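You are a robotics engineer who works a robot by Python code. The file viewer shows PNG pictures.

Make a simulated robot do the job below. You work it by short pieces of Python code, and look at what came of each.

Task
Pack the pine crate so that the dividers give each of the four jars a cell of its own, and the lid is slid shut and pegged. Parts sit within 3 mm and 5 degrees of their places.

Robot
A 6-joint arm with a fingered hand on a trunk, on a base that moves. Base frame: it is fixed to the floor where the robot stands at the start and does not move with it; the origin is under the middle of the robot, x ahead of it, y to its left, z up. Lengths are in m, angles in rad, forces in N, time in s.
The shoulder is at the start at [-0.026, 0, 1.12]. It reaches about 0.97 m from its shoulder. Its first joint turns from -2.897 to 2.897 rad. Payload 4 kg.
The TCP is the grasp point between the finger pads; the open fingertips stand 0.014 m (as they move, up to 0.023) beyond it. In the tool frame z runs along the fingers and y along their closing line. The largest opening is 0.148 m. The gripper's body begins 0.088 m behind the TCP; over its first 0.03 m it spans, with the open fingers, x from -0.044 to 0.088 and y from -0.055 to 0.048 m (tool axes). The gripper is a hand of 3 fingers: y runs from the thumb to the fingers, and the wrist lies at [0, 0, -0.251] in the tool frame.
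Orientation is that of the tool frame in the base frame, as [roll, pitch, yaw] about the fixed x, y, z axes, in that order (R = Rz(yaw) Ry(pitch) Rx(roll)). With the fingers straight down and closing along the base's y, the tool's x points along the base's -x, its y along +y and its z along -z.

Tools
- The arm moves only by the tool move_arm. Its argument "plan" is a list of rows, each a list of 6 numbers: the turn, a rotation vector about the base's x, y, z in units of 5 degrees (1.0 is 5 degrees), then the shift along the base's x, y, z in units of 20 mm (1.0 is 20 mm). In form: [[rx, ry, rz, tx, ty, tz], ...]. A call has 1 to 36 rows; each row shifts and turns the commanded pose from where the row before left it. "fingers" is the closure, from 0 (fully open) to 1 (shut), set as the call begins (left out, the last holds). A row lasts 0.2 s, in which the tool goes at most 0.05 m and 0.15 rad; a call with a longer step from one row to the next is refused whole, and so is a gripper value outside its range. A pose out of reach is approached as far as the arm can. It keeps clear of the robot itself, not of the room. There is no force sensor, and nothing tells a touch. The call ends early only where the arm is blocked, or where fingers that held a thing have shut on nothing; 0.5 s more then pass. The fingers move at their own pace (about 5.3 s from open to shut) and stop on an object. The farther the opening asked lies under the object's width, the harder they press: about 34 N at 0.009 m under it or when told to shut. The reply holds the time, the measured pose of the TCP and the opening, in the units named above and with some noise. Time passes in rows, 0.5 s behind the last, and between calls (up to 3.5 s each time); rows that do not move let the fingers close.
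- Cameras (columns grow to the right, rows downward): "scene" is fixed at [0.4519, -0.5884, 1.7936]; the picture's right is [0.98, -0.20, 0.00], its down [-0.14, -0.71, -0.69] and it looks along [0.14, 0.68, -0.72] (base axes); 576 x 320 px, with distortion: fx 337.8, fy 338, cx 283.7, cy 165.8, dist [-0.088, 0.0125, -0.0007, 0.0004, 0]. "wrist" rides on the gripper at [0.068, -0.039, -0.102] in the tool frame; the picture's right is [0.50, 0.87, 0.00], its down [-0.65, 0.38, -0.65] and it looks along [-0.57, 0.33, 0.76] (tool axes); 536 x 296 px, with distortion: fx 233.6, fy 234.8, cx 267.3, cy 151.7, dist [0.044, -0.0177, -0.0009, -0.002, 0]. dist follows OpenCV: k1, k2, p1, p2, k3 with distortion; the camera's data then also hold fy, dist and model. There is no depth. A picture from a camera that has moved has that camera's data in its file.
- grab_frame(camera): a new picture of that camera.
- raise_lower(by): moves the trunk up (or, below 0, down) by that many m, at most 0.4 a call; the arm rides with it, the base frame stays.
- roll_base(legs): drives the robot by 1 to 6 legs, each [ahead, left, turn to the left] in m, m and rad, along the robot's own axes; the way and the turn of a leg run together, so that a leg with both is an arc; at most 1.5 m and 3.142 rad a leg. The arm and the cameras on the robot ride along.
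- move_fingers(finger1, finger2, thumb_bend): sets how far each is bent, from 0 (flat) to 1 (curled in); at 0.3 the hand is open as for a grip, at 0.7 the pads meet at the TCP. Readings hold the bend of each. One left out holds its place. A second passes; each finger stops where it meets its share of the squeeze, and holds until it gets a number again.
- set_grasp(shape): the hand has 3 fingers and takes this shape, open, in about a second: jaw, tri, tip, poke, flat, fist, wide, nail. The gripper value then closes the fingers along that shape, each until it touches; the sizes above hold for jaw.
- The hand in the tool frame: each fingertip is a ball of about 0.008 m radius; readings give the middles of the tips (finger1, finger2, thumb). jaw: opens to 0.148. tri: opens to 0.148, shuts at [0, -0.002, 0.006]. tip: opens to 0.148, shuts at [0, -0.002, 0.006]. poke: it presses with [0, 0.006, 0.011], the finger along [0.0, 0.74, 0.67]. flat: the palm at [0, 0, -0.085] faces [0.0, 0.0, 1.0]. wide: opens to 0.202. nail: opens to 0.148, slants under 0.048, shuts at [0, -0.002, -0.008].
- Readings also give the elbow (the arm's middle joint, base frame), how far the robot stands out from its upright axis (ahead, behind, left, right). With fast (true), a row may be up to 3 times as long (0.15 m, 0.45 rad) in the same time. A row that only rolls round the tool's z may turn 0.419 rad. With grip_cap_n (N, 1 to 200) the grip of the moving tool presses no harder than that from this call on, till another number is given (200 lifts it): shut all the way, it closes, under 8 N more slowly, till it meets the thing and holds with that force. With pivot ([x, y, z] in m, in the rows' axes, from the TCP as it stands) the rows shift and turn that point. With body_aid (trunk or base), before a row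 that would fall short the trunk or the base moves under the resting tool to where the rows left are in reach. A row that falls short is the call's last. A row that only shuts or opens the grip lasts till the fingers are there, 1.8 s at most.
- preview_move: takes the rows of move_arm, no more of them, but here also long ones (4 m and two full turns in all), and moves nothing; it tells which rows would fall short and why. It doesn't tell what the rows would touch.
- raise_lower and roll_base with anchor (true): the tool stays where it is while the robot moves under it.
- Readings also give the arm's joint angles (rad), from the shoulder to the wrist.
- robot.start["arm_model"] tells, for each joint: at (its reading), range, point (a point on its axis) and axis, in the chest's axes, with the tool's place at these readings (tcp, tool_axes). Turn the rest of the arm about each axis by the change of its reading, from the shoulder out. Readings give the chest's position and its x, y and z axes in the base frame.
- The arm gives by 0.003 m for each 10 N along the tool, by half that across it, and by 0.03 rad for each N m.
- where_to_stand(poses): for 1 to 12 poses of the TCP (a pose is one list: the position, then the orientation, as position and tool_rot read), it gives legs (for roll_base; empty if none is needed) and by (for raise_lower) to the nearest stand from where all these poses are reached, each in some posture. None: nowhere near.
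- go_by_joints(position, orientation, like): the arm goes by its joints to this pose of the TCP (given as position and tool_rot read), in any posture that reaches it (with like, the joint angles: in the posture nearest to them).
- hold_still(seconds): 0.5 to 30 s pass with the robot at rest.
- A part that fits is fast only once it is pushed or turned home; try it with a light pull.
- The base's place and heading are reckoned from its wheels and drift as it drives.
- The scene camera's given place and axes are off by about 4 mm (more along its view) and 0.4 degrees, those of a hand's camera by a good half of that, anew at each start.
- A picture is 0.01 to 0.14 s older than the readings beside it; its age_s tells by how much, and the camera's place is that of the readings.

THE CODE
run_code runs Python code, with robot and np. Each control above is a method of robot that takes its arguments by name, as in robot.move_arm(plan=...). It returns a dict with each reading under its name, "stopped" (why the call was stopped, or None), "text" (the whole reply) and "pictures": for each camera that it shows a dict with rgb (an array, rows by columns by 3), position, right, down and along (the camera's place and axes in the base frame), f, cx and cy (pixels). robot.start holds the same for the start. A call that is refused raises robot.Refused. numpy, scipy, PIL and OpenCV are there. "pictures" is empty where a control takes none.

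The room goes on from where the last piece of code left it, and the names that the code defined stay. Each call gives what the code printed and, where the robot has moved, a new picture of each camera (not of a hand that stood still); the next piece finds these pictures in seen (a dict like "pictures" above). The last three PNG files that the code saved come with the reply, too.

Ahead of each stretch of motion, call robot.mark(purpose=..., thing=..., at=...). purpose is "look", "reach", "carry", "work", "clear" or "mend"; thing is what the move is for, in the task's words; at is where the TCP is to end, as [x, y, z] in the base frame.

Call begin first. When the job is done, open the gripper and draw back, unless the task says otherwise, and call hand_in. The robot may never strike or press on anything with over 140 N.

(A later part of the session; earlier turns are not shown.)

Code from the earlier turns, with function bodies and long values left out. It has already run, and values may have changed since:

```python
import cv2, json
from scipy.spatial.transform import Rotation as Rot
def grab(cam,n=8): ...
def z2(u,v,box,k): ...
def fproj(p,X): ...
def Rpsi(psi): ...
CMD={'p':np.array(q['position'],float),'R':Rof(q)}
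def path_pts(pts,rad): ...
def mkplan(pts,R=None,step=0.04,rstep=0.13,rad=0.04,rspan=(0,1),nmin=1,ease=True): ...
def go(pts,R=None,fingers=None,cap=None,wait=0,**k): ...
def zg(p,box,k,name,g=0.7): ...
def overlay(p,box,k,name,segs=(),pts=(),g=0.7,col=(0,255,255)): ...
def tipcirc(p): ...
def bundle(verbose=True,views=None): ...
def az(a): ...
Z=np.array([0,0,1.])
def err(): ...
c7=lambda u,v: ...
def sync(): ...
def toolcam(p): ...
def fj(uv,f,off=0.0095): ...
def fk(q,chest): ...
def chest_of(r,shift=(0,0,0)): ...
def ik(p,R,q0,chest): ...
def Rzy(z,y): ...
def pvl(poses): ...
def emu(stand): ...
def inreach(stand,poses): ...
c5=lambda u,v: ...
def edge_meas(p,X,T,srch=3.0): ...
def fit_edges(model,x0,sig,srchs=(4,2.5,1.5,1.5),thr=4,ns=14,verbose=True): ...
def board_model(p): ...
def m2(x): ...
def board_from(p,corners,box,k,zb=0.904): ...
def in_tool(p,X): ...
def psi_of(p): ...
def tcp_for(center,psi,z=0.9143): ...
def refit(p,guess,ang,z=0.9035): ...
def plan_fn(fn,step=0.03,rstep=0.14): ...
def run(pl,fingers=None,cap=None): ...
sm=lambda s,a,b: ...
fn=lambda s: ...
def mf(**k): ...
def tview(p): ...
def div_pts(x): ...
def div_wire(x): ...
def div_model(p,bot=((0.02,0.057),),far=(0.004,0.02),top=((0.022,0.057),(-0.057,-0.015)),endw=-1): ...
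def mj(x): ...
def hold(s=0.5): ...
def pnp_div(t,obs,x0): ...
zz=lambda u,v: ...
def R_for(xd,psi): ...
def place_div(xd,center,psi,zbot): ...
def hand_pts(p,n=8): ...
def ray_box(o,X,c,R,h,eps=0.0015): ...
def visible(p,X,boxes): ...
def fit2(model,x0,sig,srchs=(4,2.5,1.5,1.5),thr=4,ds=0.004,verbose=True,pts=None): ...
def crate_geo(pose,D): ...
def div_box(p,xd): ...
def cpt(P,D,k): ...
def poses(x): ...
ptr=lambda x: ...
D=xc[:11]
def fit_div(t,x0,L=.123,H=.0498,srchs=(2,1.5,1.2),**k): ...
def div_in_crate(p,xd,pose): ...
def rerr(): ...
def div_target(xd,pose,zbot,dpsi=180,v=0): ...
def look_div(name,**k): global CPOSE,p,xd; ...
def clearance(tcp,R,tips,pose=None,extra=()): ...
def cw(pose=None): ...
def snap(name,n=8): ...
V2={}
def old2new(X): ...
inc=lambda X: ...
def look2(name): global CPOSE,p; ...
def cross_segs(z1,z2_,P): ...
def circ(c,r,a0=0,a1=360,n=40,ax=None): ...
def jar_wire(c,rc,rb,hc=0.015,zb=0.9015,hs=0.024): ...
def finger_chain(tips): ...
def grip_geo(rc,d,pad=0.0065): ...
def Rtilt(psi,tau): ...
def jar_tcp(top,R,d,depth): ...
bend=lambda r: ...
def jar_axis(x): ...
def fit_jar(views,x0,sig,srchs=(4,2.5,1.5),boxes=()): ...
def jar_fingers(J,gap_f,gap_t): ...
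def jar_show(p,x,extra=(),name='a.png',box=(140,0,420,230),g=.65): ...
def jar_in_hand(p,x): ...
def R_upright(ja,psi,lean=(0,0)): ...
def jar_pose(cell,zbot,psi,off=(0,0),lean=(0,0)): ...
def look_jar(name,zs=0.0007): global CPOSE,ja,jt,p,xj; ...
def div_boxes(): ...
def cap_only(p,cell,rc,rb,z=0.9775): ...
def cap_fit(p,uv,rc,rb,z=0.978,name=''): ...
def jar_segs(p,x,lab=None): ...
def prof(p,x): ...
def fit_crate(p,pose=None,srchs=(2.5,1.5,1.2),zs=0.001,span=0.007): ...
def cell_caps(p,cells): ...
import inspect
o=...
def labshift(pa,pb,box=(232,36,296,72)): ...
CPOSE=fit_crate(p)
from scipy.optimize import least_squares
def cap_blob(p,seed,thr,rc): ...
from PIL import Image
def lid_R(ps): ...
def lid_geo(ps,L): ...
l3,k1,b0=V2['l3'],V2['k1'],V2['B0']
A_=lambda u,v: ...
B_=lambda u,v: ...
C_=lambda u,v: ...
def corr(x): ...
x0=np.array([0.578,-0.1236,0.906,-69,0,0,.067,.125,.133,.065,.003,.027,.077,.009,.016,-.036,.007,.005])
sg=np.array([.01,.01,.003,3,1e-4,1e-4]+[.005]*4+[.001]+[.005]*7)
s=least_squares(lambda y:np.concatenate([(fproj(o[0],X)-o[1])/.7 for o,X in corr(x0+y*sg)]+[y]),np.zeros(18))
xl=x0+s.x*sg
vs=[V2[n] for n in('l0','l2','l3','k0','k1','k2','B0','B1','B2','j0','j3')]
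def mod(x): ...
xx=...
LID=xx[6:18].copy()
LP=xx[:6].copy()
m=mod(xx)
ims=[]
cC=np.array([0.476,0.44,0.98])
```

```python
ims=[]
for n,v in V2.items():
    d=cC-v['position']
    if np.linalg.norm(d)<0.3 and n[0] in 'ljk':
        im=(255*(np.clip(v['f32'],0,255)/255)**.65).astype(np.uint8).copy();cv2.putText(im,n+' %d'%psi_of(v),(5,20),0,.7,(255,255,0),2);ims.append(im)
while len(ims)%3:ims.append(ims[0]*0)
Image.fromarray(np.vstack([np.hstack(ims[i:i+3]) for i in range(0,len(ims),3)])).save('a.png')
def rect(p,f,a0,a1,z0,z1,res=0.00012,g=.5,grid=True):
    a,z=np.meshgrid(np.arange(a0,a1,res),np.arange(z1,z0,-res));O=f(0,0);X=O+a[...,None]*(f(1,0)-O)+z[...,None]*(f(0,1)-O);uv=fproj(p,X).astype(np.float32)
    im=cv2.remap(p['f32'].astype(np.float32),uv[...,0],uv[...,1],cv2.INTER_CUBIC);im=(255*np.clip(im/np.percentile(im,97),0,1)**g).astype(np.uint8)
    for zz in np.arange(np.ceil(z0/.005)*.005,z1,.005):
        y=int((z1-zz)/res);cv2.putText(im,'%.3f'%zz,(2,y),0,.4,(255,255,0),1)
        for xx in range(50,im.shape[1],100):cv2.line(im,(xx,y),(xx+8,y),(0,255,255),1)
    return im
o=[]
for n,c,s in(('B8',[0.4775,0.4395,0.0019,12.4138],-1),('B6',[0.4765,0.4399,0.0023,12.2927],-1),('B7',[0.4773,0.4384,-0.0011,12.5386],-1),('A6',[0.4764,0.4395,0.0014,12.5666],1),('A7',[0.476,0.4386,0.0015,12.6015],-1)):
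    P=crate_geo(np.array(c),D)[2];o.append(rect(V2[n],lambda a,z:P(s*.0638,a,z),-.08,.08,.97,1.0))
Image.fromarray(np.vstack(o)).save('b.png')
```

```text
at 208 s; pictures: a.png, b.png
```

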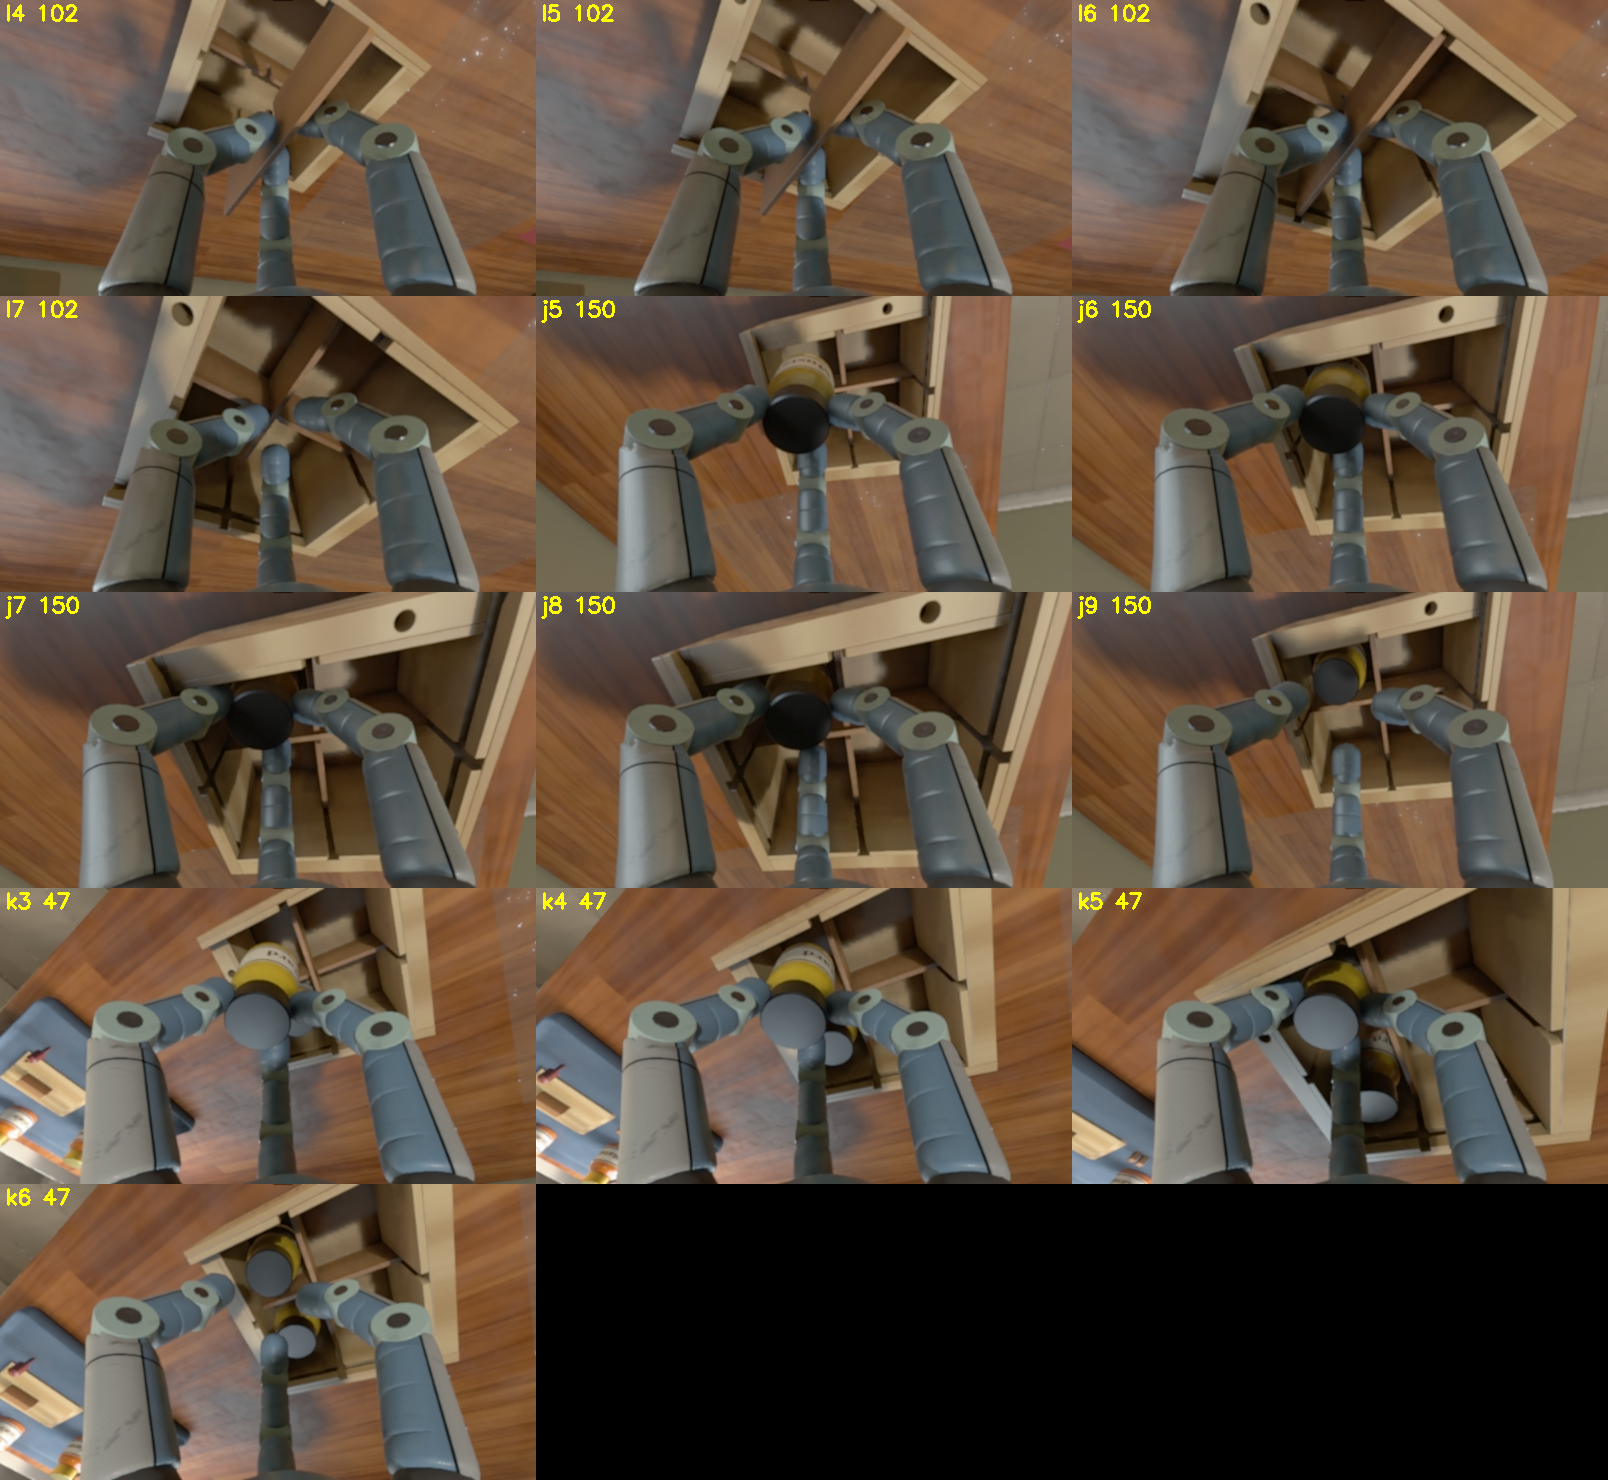

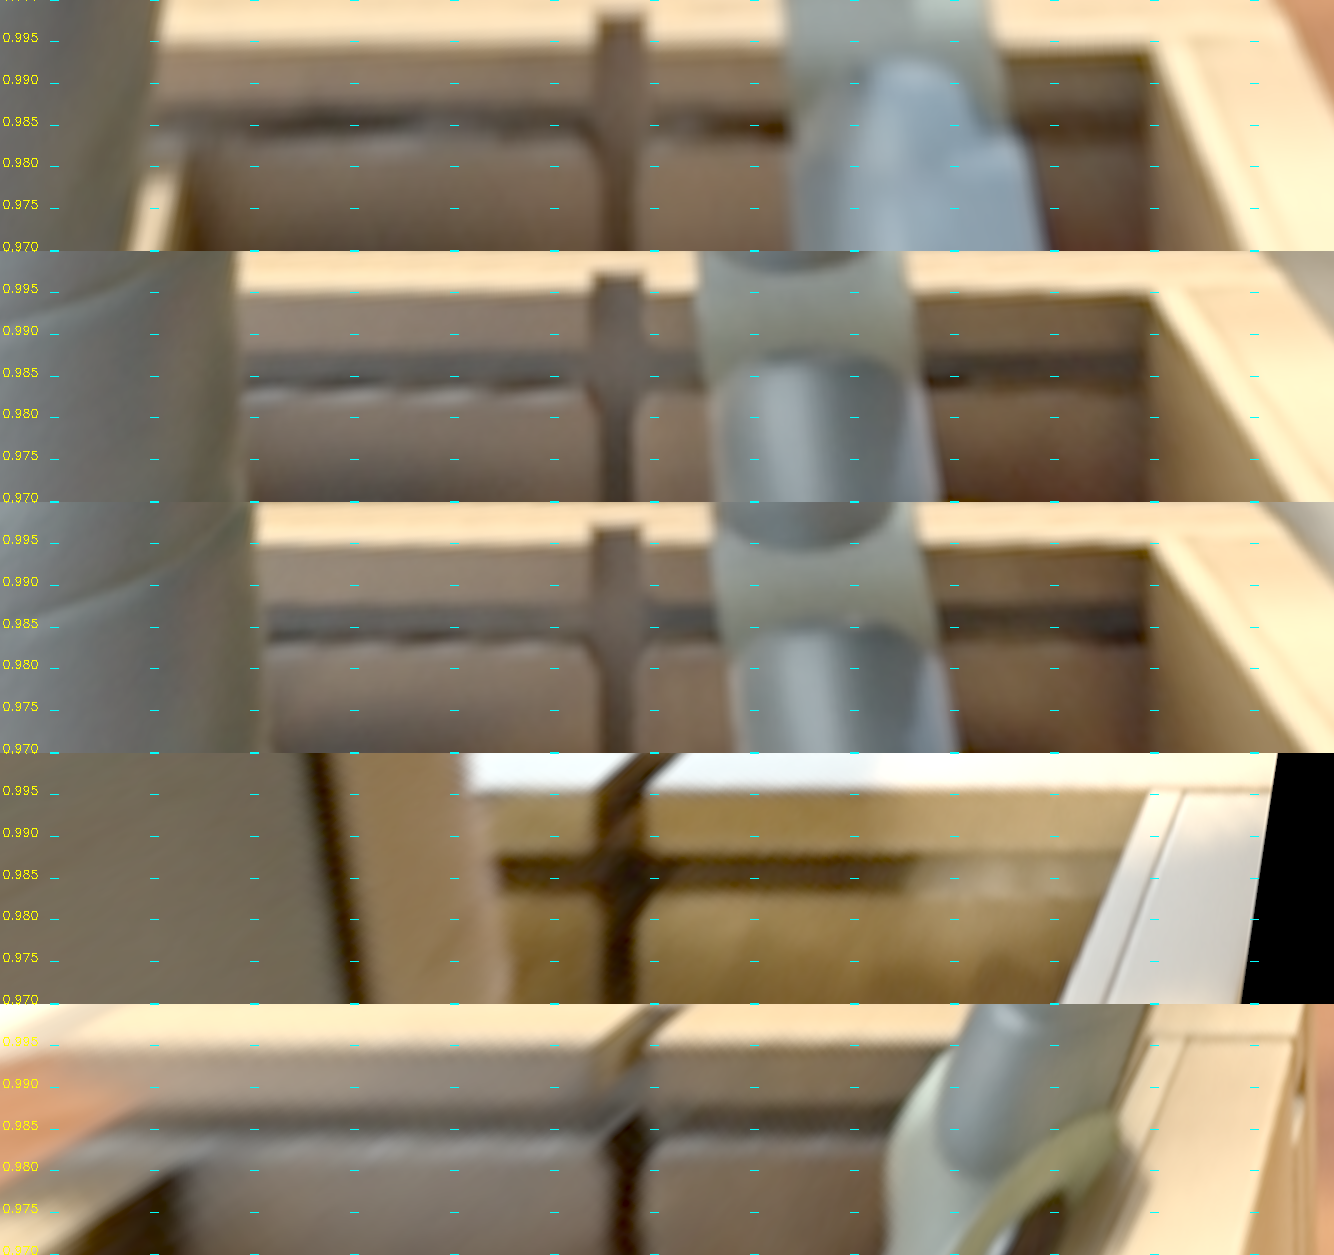

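```python
a=overlay(V2['j8'],(105,45,185,125),9,None,g=.5);b=overlay(V2['l7'],(90,160,170,240),9,None,g=.5);c=overlay(V2['j6'],(400,0,480,80),9,None,g=.5);d=overlay(V2['j5'],(360,0,440,80),9,None,g=.5)
Image.fromarray(np.vstack([np.hstack([a,b]),np.hstack([c,d])])).save('a.png')
o=[]
for n,s in(('l7',1),('l6',1),('j8',1),('j7',-1)):
    c=fit_crate(V2[n],span=0.01)
    P=crate_geo(np.array(c),D)[2];o.append(rect(V2[n],lambda a,z:P(s*.0638,a,z),-.085,-.0,.97,1.0,res=.0001))
Image.fromarray(np.vstack(o)).save('b.png')
```

```text
n/mad [(136, 0.2)] sd [0.     0.     0.0001 0.0388]
crate [ 0.4746  0.4422 -0.0001 12.3199]
n/mad [(134, 0.19)] sd [0.     0.     0.0001 0.0415]
crate [ 0.4746  0.4424 -0.0003 12.3403]
n/mad [(171, 0.2)] sd [0.     0.     0.     0.0365]
crate [ 0.4781  0.4399  0.001  12.4143]
n/mad [(165, 0.23)] sd [0.     0.     0.     0.0386]
crate [ 0.4741  0.4426  0.0018 12.1459]
at 208 s; pictures: a.png, b.png
```

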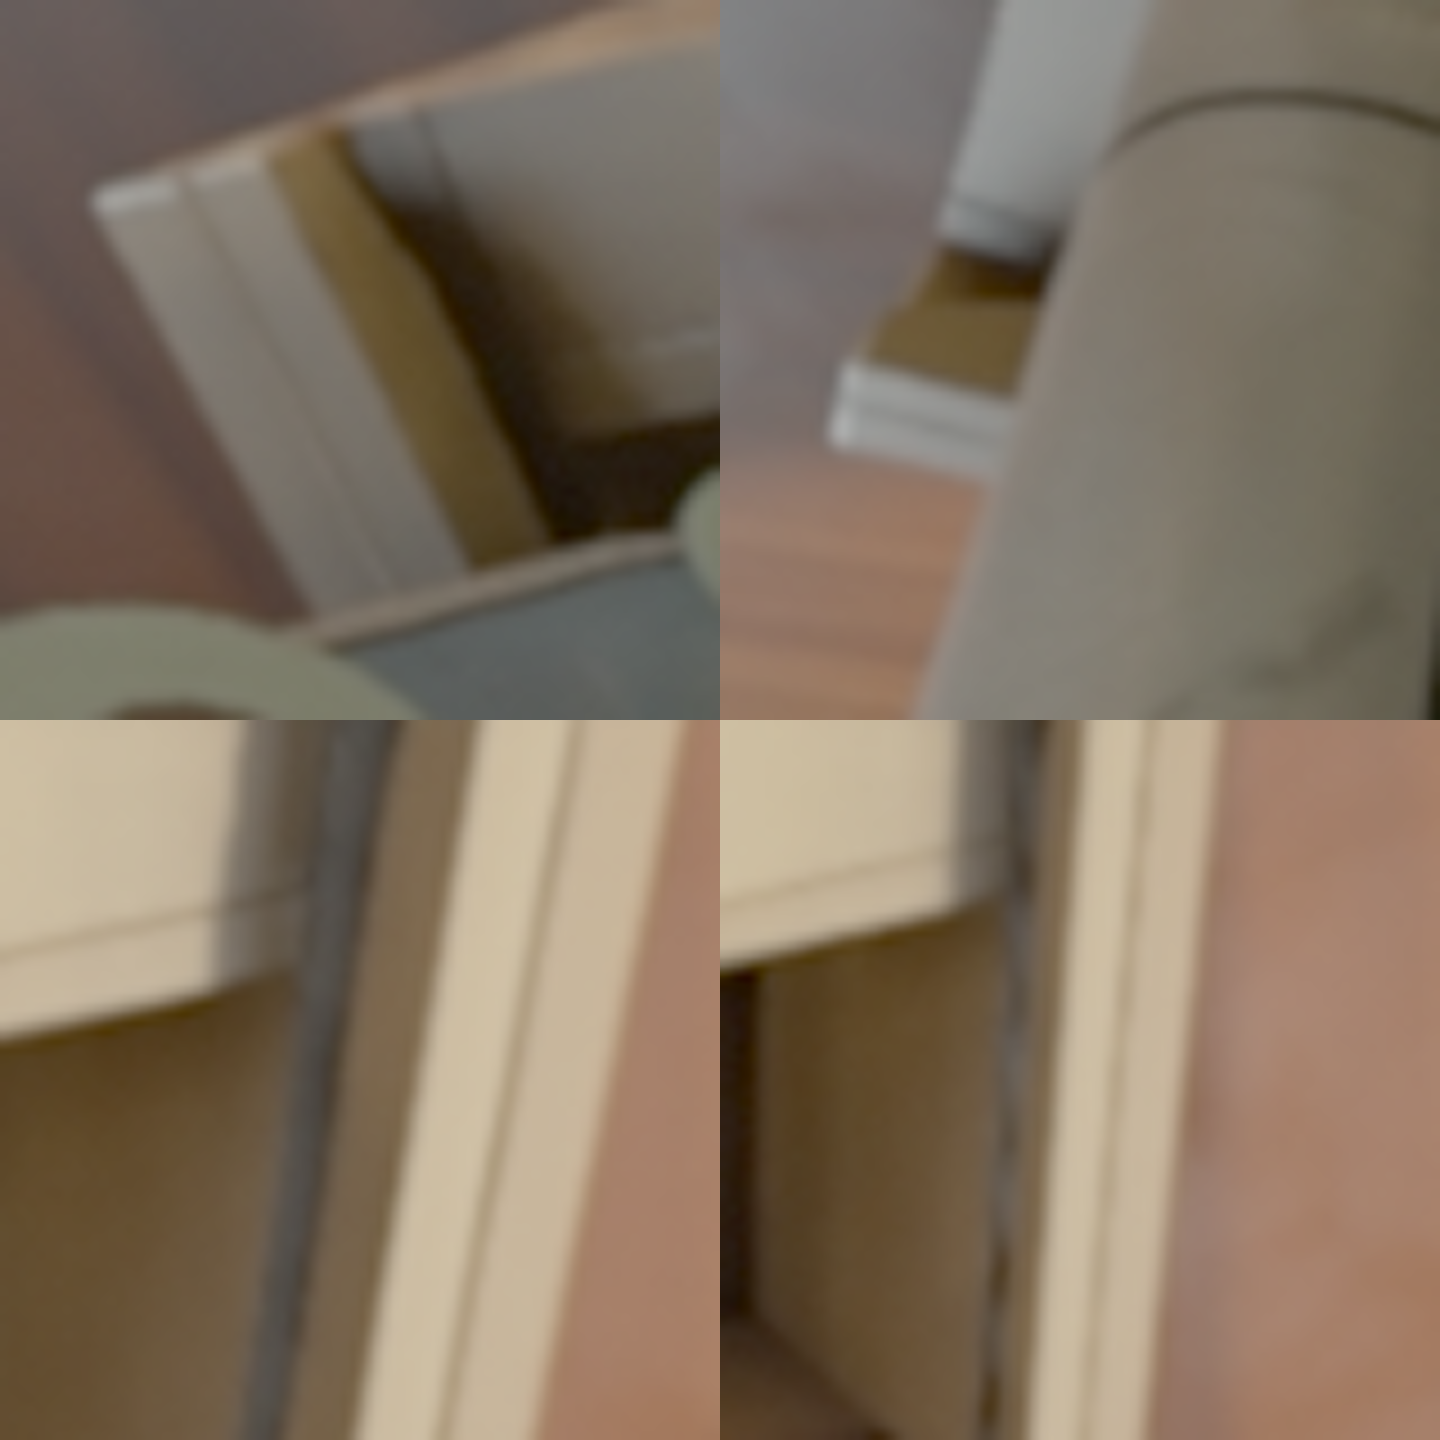

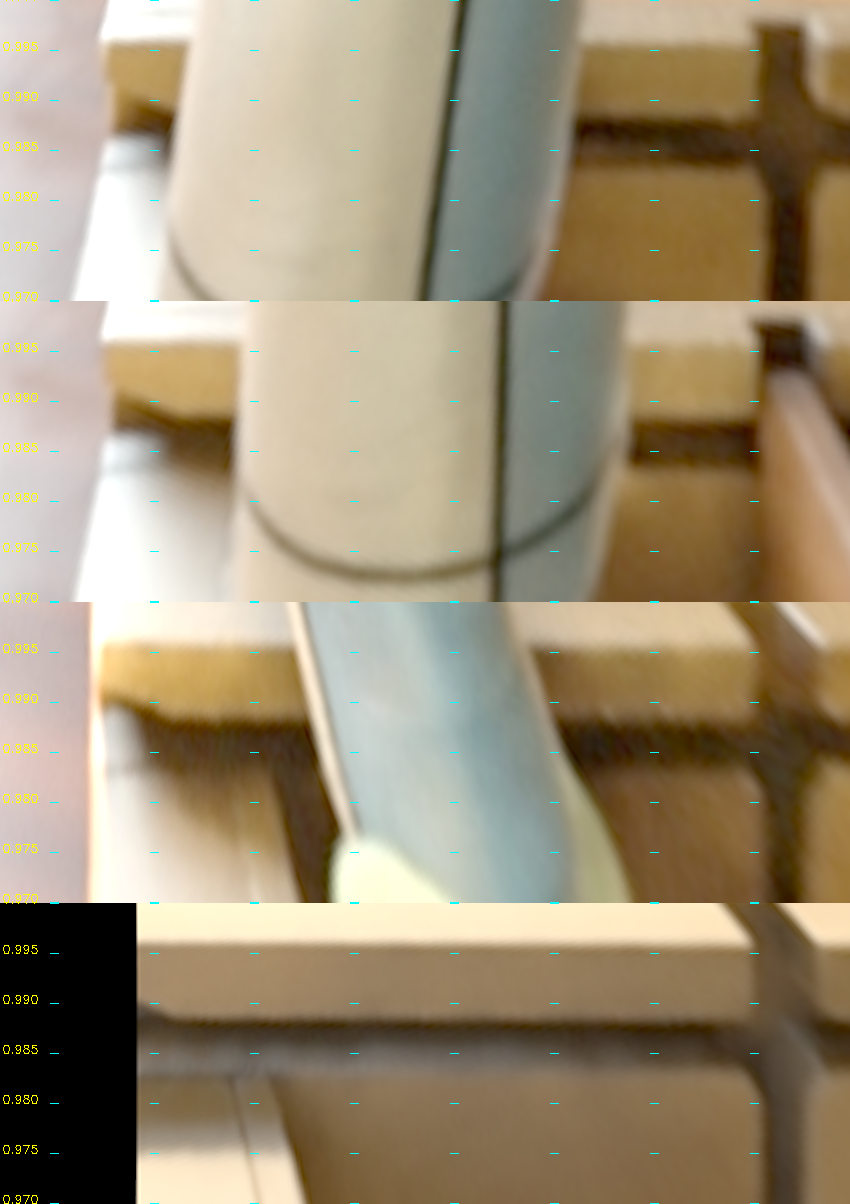

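```python
def fit_lid(p,ps,sig=(.003,.003,.002,1.5,0,0),srchs=(4,2.5,1.5,1.2),boxes=()):
    x=fit2(lambda x:[(p,lid_geo(x,LID)[0],lid_geo(x,LID)[1]+list(boxes))],ps,sig,srchs=srchs,thr=3);print('lid',x);return x
def lid_tcp(ps,yc): return lid_geo(ps,LID)[2](yc,0.0505,0.018)   # handle centre at tool y=yc (tool y = lid -u)
RL=Rpsi(LP[3]+180);g=lid_tcp(LP,-0.0125);print(g)
robot.mark(purpose='reach',thing='lid',at=list(lid_tcp(LP,-0.0085)))
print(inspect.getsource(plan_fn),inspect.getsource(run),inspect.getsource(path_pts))
```

```text
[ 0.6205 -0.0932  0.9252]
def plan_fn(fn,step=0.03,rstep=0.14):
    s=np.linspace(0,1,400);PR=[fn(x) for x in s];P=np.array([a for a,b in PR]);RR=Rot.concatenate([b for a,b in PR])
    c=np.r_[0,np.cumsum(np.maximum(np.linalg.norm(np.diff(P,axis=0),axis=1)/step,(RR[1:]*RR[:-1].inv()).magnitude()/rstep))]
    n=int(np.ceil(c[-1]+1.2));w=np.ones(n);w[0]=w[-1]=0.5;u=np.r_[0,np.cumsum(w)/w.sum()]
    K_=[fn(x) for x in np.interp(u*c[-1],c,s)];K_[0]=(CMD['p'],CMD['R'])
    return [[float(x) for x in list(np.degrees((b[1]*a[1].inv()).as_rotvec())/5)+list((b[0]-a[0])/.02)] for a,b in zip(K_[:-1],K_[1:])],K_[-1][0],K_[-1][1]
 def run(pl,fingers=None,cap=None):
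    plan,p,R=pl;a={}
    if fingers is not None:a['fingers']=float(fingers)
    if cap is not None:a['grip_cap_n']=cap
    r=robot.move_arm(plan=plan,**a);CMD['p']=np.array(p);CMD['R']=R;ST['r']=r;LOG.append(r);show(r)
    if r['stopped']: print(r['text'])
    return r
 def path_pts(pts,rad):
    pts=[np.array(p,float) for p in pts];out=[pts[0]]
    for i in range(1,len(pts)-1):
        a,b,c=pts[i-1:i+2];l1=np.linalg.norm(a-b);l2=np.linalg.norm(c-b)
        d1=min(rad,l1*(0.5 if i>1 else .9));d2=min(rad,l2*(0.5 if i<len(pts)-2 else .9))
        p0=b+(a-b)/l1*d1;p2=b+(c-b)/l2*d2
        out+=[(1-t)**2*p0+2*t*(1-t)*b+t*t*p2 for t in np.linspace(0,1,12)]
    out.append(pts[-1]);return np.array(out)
at 208 s; pictures: none, as the robot has not moved
```

```python
p0=CMD['p'].copy();R0=CMD['R'];ps0=-114.7;dR0=(Rpsi(ps0).inv()*R0).as_rotvec();ps1=LP[3]+180;gh=g+Z*0.035
def fn(s):
    w=1-(1-s)**1.25
    q=p0+(gh-p0)*w;q[2]=p0[2]+0.012*np.sin(np.pi*s)+(gh[2]-p0[2])*s**4
    return q,Rpsi(ps0+(ps1-ps0)*s)*Rot.from_rotvec(dR0*(1-s))
pl=plan_fn(fn,step=0.035,rstep=0.14);t_=robot.preview_move(plan=pl[0])['text'];print(len(pl[0]),t_)
if t_.startswith('every row'):
    run(pl,cap=12);p=snap('D0');LP1=fit_lid(p,LP);overlay(p,(60,0,480,260),3,'a.png',lid_geo(LP1,LID)[0])
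```

```text
30 every row is in reach
fingertips at the last pose, as now bent (base frame): [[0.601, -0.09, 0.953], [0.635, -0.077, 0.953], [0.638, -0.134, 0.953]]
t 214.0 stop None pos [0.6224, -0.0932, 0.9593] err mm [ 1.9  0.  -0.9] psi 111.58 rot err deg [ 0.05 -0.23 -0.09] 
  w 0.0414 bend [0.63, 0.63, 0.51] tips [[0.018, 0.0114, 0.0065], [-0.0173, 0.0105, 0.0059], [-0.0008, -0.0429, 0.0058]] q [0.466, 0.351, 0.0, 1.915, 0.093, 0.752, -2.124]
n/mad [(110, 0.21)] sd [0.0001 0.0001 0.0001 0.0987]
lid [  0.5784  -0.1227   0.9083 -68.      -0.       0.    ]
at 214 s; pictures: scene, wrist, a.png
```

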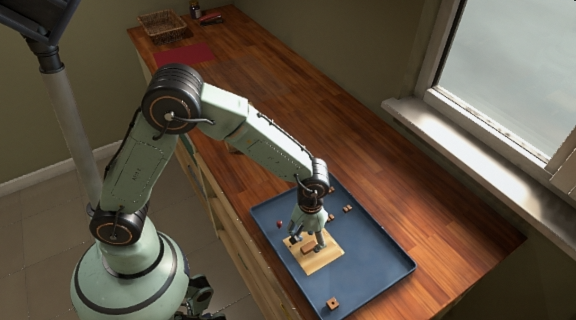

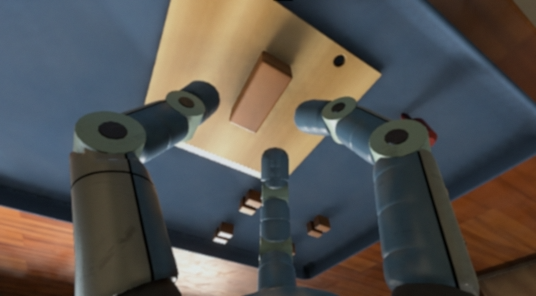

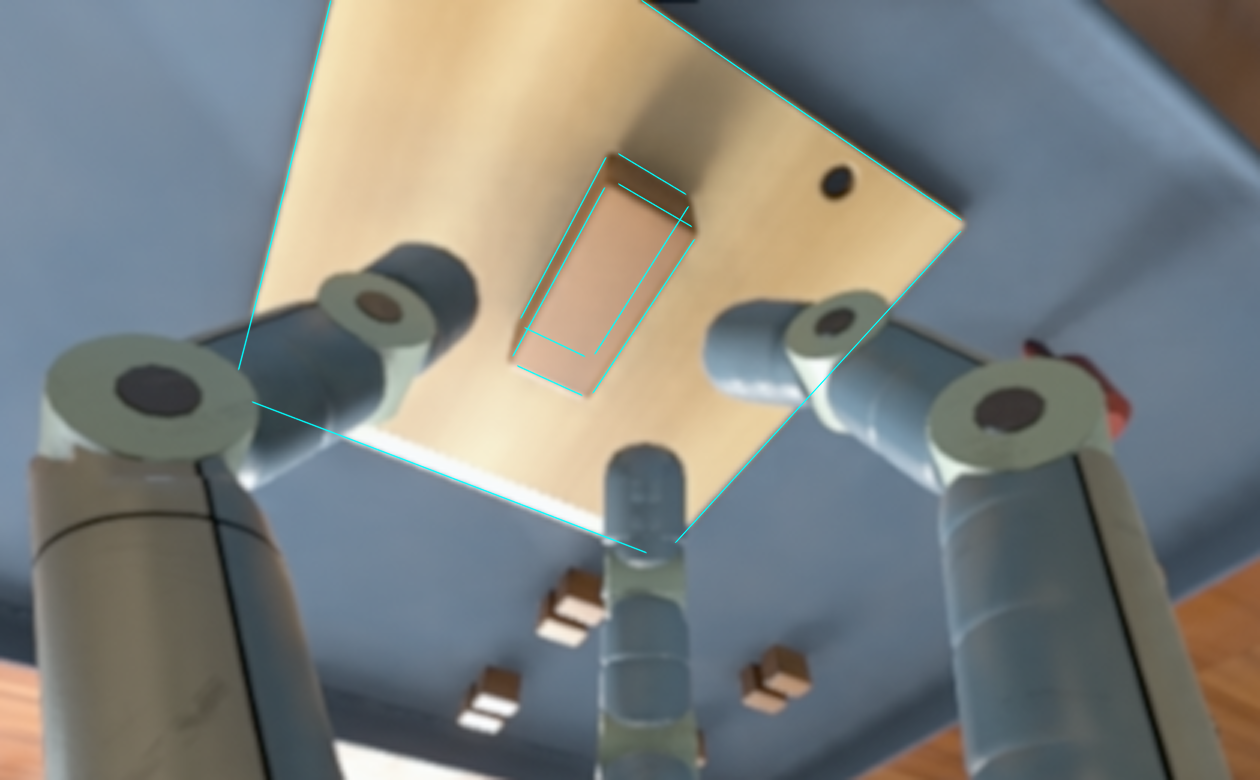

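```python
LP=LP1.copy();LP[2]=0.9079
RL=Rpsi(LP[3]+180)
go([lid_tcp(LP,-0.012)+Z*0.01,lid_tcp(LP,-0.0092)],RL,step=0.012,rad=0.004)
p=snap('D1');LP1=fit_lid(p,LP);overlay(p,(110,0,440,220),4,'a.png',lid_geo(LP1,LID)[0])
P=lid_geo(LP1,LID)[2];print([in_tool(p,P(u_,v_,z_)) for u_,v_,z_ in((-.0105,.0256,.017),(-.0105,.0737,.017),(.0105,.05,0))])
```

```text
t 215.1 stop None pos [0.6225, -0.0958, 0.9248] err mm [ 0.7 -0.5 -1.1] psi 112.09 rot err deg [ 0.07 -0.09  0.09] 
  w 0.0414 bend [0.63, 0.63, 0.51] tips [[0.018, 0.0114, 0.0065], [-0.0173, 0.0105, 0.0059], [-0.0008, -0.0429, 0.0058]] q [0.466, 0.417, 0.0, 1.925, 0.103, 0.677, -2.143]
n/mad [(112, 0.3)] sd [0.0001 0.0001 0.0001 0.0871]
lid [  0.5781  -0.1228   0.9081 -68.2928  -0.       0.    ]
[array([0.0252, 0.0012, 0.0008]), array([-0.0229,  0.0009,  0.0008]), array([ 0.0009, -0.0199,  0.0178])]
at 215 s; pictures: scene, wrist, a.png
```

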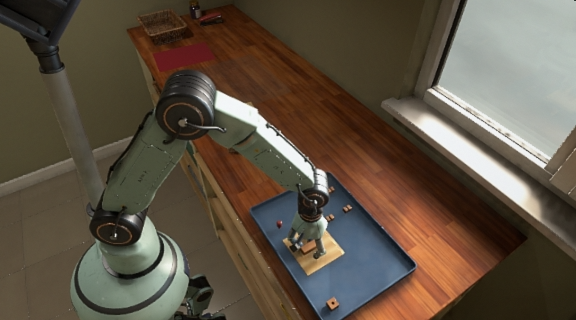

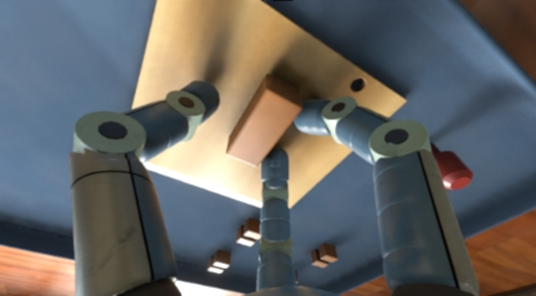

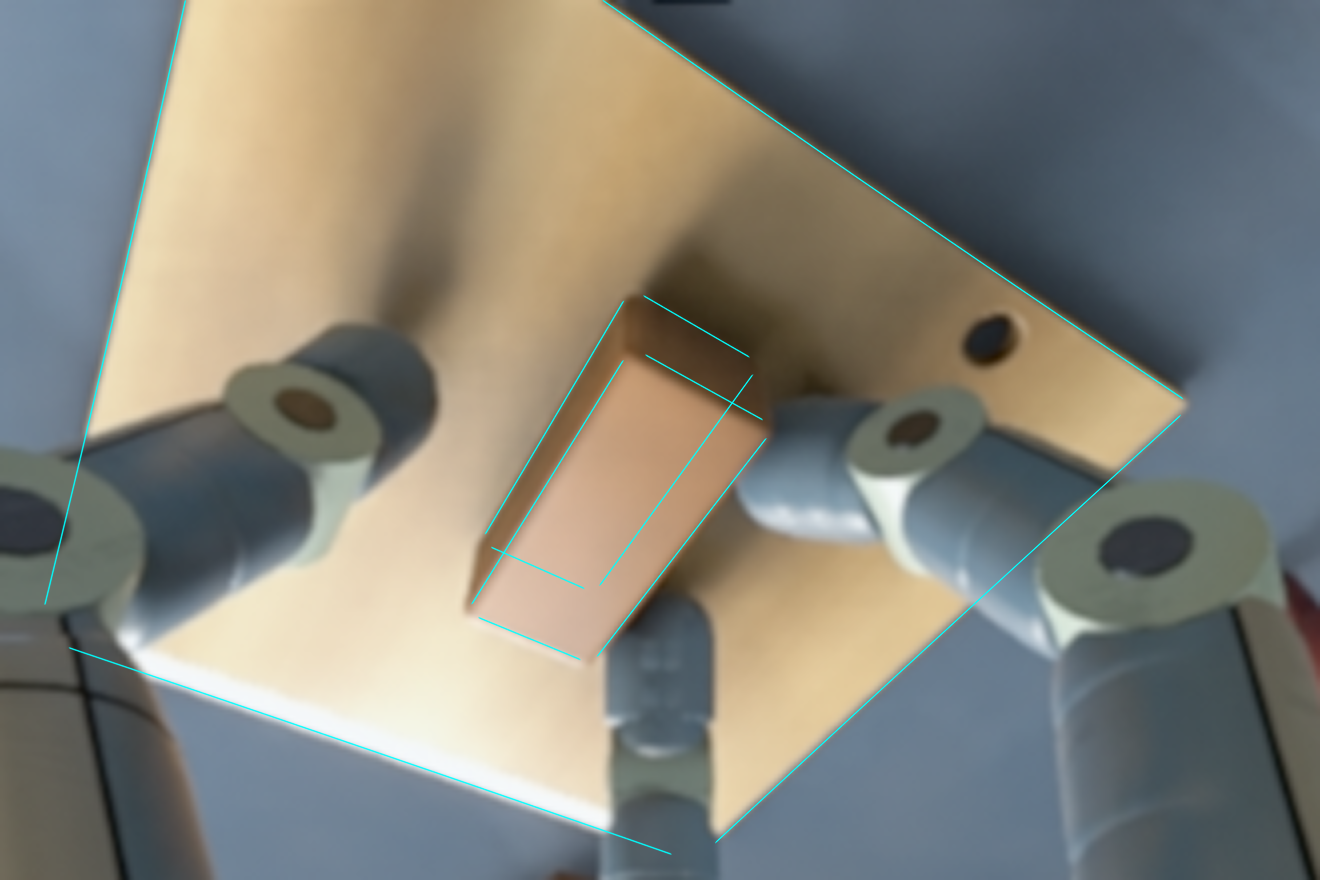

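```python
mf(finger1=bend(0.0155),finger2=bend(0.0155),thumb_bend=bend(0.022));hold(1.0)
robot.mark(purpose='carry',thing='lid',at=list(cw()(0.008,-0.168,1.008)))
go([CMD['p']+Z*0.045],step=0.012)
p=snap('D2');x_=LP1.copy();x_[2]+=0.045
LP2=fit_lid(p,x_,(.003,.003,.002,2,3,3),srchs=(7,5,3,2,1.2));overlay(p,(110,0,440,220),4,'a.png',lid_geo(LP2,LID)[0])
```

```text
t 216.4 stop None pos [0.6224, -0.0958, 0.9251] err mm [ 0.6 -0.5 -0.8] psi 112.09 rot err deg [ 0.12 -0.2   0.09] 
  w 0.0224 bend [0.64, 0.64, 0.63] tips [[0.0147, 0.0109, 0.0052], [-0.0152, 0.0106, 0.0063], [0.0, -0.0229, 0.0063]] q [0.466, 0.415, 0.0, 1.925, 0.103, 0.677, -2.143]
t 217.4 stop None pos [0.6224, -0.0958, 0.9251] err mm [ 0.6 -0.5 -0.8] psi 112.09 rot err deg [ 0.07 -0.09  0.09] 
  w 0.0215 bend [0.65, 0.65, 0.61] tips [[0.0144, 0.0099, 0.0058], [-0.0164, 0.0089, 0.0047], [-0.0003, -0.0236, 0.0057]] q [0.466, 0.417, 0.0, 1.925, 0.103, 0.677, -2.143]
t 218.8 stop None pos [0.6223, -0.0954, 0.9709] err mm [ 0.5 -0.1  0. ] psi 112.04 rot err deg [ 0.1  -0.15  0.04] 
  w 0.0217 bend [0.65, 0.65, 0.61] tips [[0.0144, 0.0099, 0.0058], [-0.0164, 0.0089, 0.0047], [-0.0003, -0.0236, 0.0057]] q [0.471, 0.333, 0.0, 1.899, 0.091, 0.784, -2.133]
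n/mad [(82, 0.16)] sd [0.0001 0.0001 0.0002 0.0873 0.1297 0.1757]
lid [  0.5778  -0.1195   0.9528 -69.4339   0.7414  -2.2201]
at 219 s; pictures: scene, wrist, a.png
```

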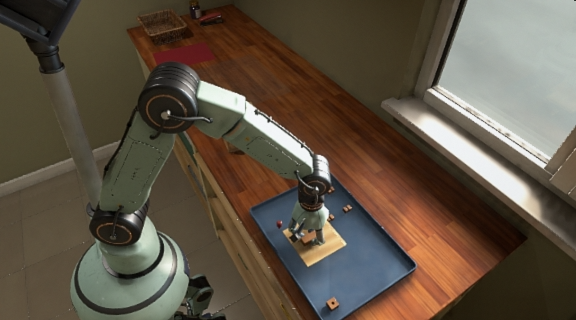

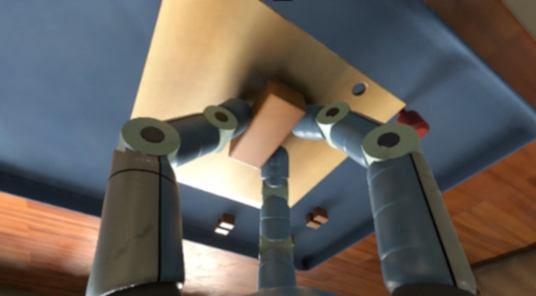

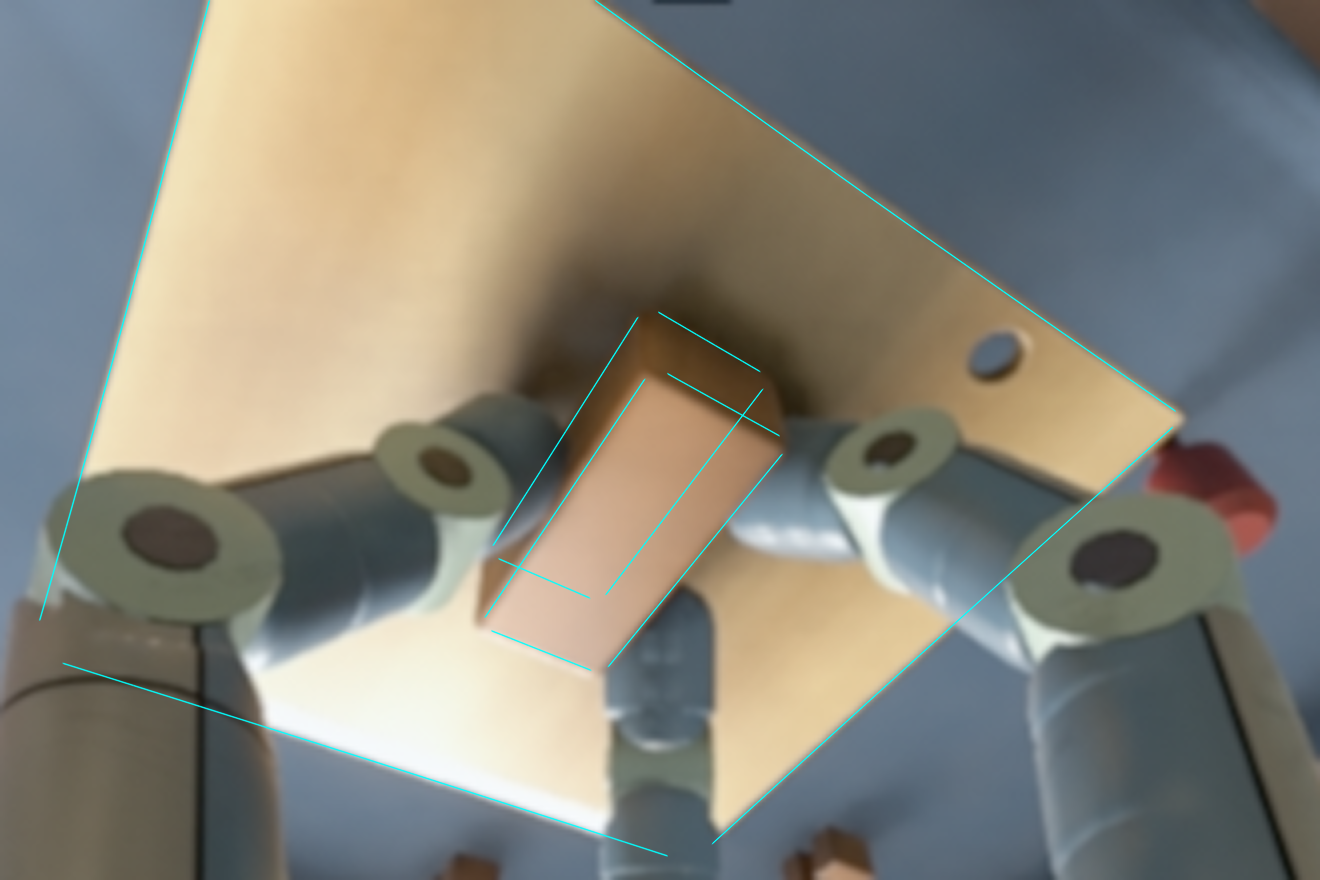

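```python
fit_lid(V2['D1'],LP1,(.003,.003,.002,2,3,3));fit_lid(V2['D0'],LP1,(.003,.003,.002,2,3,3))
def lid_in_hand(p,ps): return in_tool(p,ps[:3]),Rot.from_matrix(p['R']).inv()*lid_R(ps)
lt,lR=lid_in_hand(p,LP2)
def lid_pose(vtip,ztop,du=0,pitch=0,roll=0,yaw=0):
    "TCP pose that puts the middle of the lid's tip (top plane) at (du,vtip,ztop) in the crate frame"
    Rl=lid_R([0,0,0,CPOSE[3]+yaw,pitch,roll]);o=cw()(du,vtip,ztop)-Rl.apply([0,LID[2],0]);R=Rl*lR.inv();return o-R.apply(lt),R
def lid_from_hand(p):
    R=Rot.from_matrix(p['R'])*lR;u_=R.apply([1,0,0]);yaw=np.degrees(np.arctan2(u_[1],u_[0]));rv=np.degrees((Rot.from_euler('z',-yaw,degrees=True)*R).as_rotvec());return np.r_[p['tcp']+p['R']@lt,yaw,rv[:2]]
def look_lid(name,span=0.007,new=True,box=(110,0,440,296)):
    global p,LP2,lt,lR,CPOSE
    p=snap(name) if new else V2[name];x_=lid_from_hand(p);p['occ']=[]
    LP2=fit_lid(p,x_,(.002,.002,.001,1.5,2,2),srchs=(4,2.5,1.5,1.2),boxes=crate_geo(CPOSE,D)[1][:3]);lt,lR=lid_in_hand(p,LP2);P=lid_geo(LP2,LID)[2]
    p['occ']=[(P(0,.0665,-.002),lid_R(LP2).as_matrix(),np.array([.069,.069,.003]))]+lid_geo(LP2,LID)[1]
    CPOSE=fit_crate(p,span=span);p['occ']=[]
    Rz=Rot.from_euler('z',CPOSE[3],degrees=True);inc=lambda X:(Rz.inv().apply(X-CPOSE[:3])*1000).round(1)
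    print('tipL',inc(P(-.0677,.1331,0)),'tipR',inc(P(.0677,.1331,0)),'tail',inc(P(0,0,0)),'yaw',round(LP2[3]-CPOSE[3],2))
    overlay(p,box,4,'a.png',lid_geo(LP2,LID)[0]+crate_geo(CPOSE,D)[0],g=.6)
CPOSE=np.array([0.4768,0.4400,0.001,12.4])
g,Rg=lid_pose(-0.0752-0.015,0.9895)
p0=CMD['p'].copy();vv=az(CPOSE[3]+90)
pts=[p0+(g-p0)*np.array([.25,.25,1.1]),g-vv*0.06,g];print(pts)
t_=robot.preview_move(plan=mkplan(pts,Rg,step=0.03,rstep=0.12,rspan=(0.05,.85))[0])['text'];print(t_)
if t_.startswith('every row'):
    go(pts,Rg,step=0.03,rstep=0.12,rspan=(0.05,.85));look_lid('D3')
```

```text
n/mad [(112, 0.2)] sd [0.0001 0.0001 0.0002 0.0822 0.1141 0.1136]
lid [  0.5781  -0.1227   0.9071 -68.3736   0.6489  -0.3226]
n/mad [(110, 0.2)] sd [0.0001 0.0001 0.0002 0.1004 0.136  0.1407]
lid [  0.5784  -0.1226   0.9078 -68.0647   0.394   -0.1887]
[array([ 0.5933, -0.0041,  1.012 ]), array([0.5205, 0.2107, 1.0082]), array([0.5076, 0.2693, 1.0082])]
every row is in reach
fingertips at the last pose, as now bent (base frame): [[0.503, 0.253, 1.002], [0.497, 0.282, 1.002], [0.532, 0.274, 1.001]]
t 222.7 stop None pos [0.5098, 0.2693, 1.0077] err mm [ 2.2  0.  -0.5] psi -166.57 rot err deg [ 0.11 -0.24 -0.39] 
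  w 0.0213 bend [0.65, 0.65, 0.61] tips [[0.0144, 0.0099, 0.0058], [-0.0164, 0.0089, 0.0047], [0.0004, -0.0233, 0.0058]] q [-0.391, 0.311, 0.0, 1.803, -0.054, 0.939, -2.602]
n/mad [(81, 0.3)] sd [0.0001 0.0001 0.0003 0.0922 0.1324 0.1864]
lid [ 0.5249  0.2215  0.99   12.0995  0.2255  0.1906]
n/mad [(80, 0.2)] sd [0.0005 0.0005 0.0004 0.2119]
crate [ 0.4743  0.4382  0.0012 12.4767]
tipL [-64.2 -89.  989.6] tipR [ 71.1 -89.9 989.1] tail [   2.6 -222.5  988.8] yaw -0.38
at 223 s; pictures: scene, wrist, a.png
```

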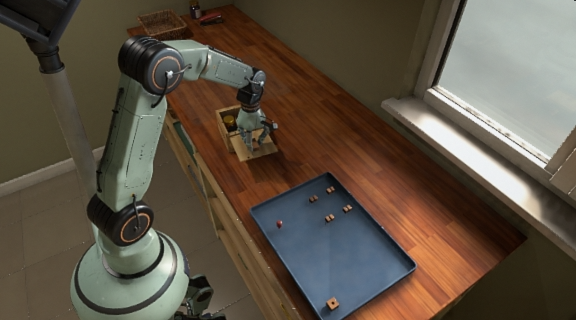

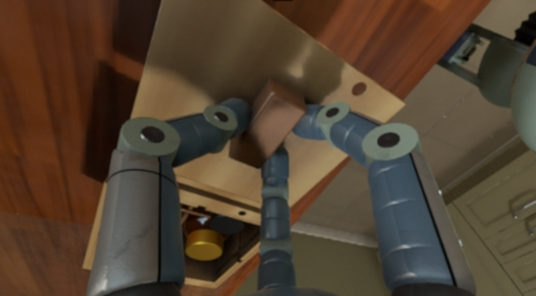

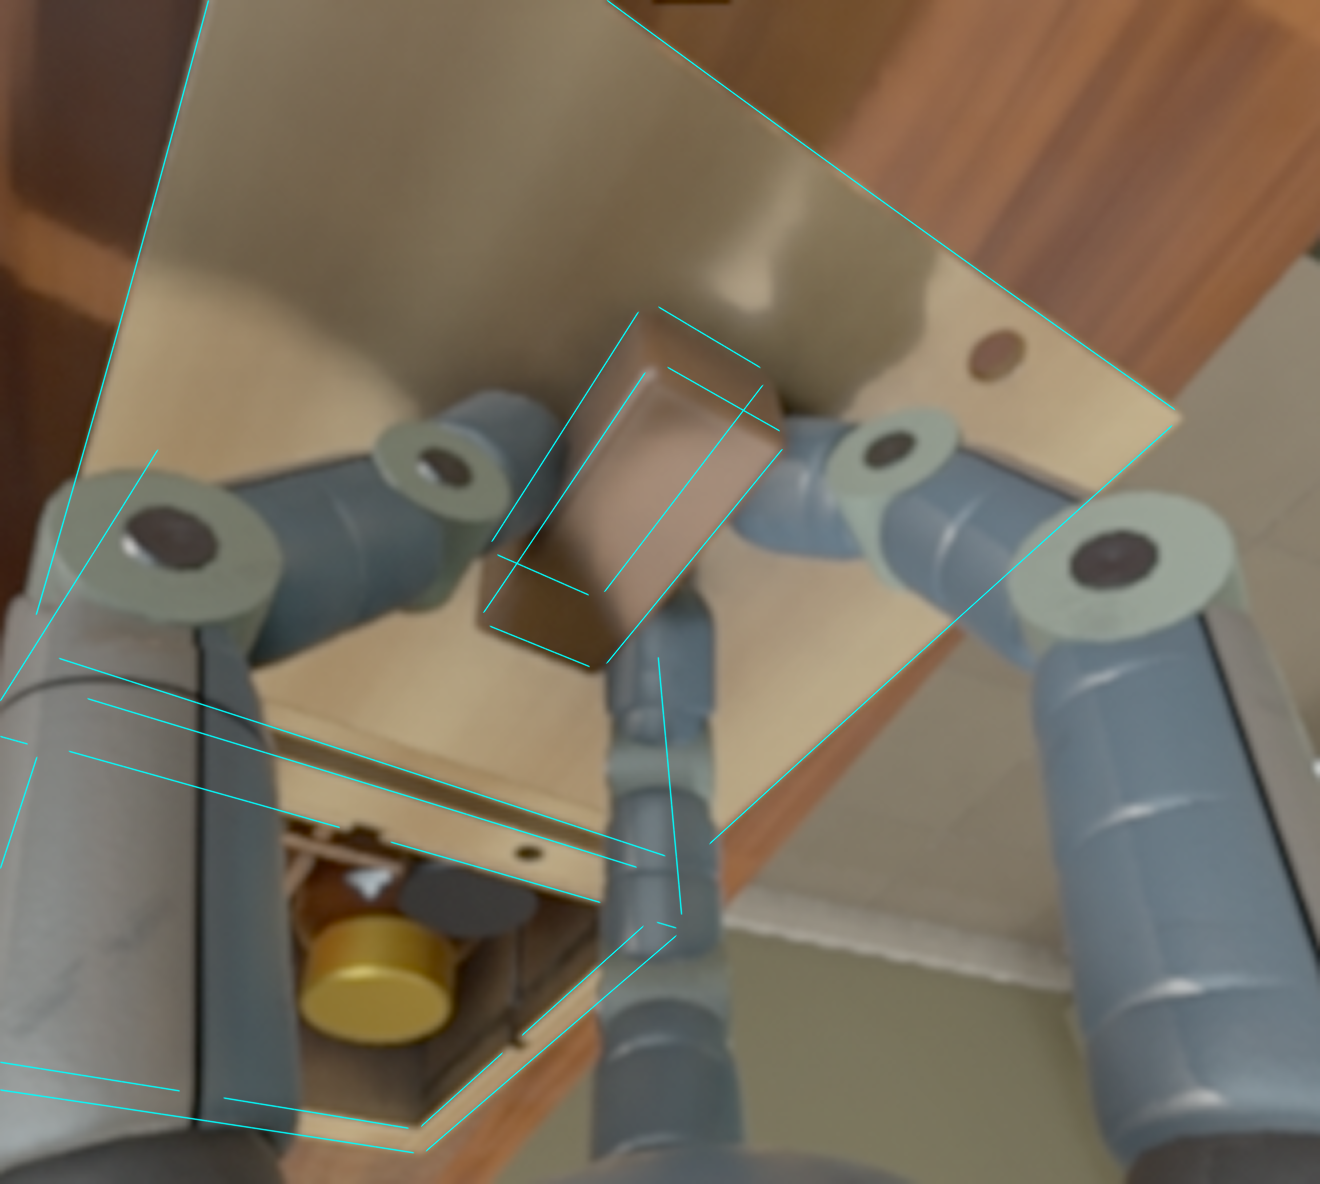

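```python
Pc=crate_geo(CPOSE,D)[2]
ex=[circ(Pc(-.036,-.0683,.9826),.0035)]+[(Pc(s*.003,-.0578,.9826),Pc(s*.003,-.0618,.9826)) for s in(-1,1)]+[(Pc(-.0638,-.0056+s*.003,.9953),Pc(-.068,-.0056+s*.003,.9953)) for s in(-1,1)]
overlay(p,(70,150,300,296),6,'a.png',lid_geo(LP2,LID)[0]+crate_geo(CPOSE,D)[0]+ex,g=.55)
sc=grab('scene',12)
overlay(sc,(205,95,290,170),14,'b.png',lid_geo(LP2,LID)[0]+crate_geo(CPOSE,D)[0],g=.6)
overlay(sc,(205,95,290,170),14,'c.png',g=.6)
```

```text
at 223 s; pictures: a.png, b.png, c.png
```

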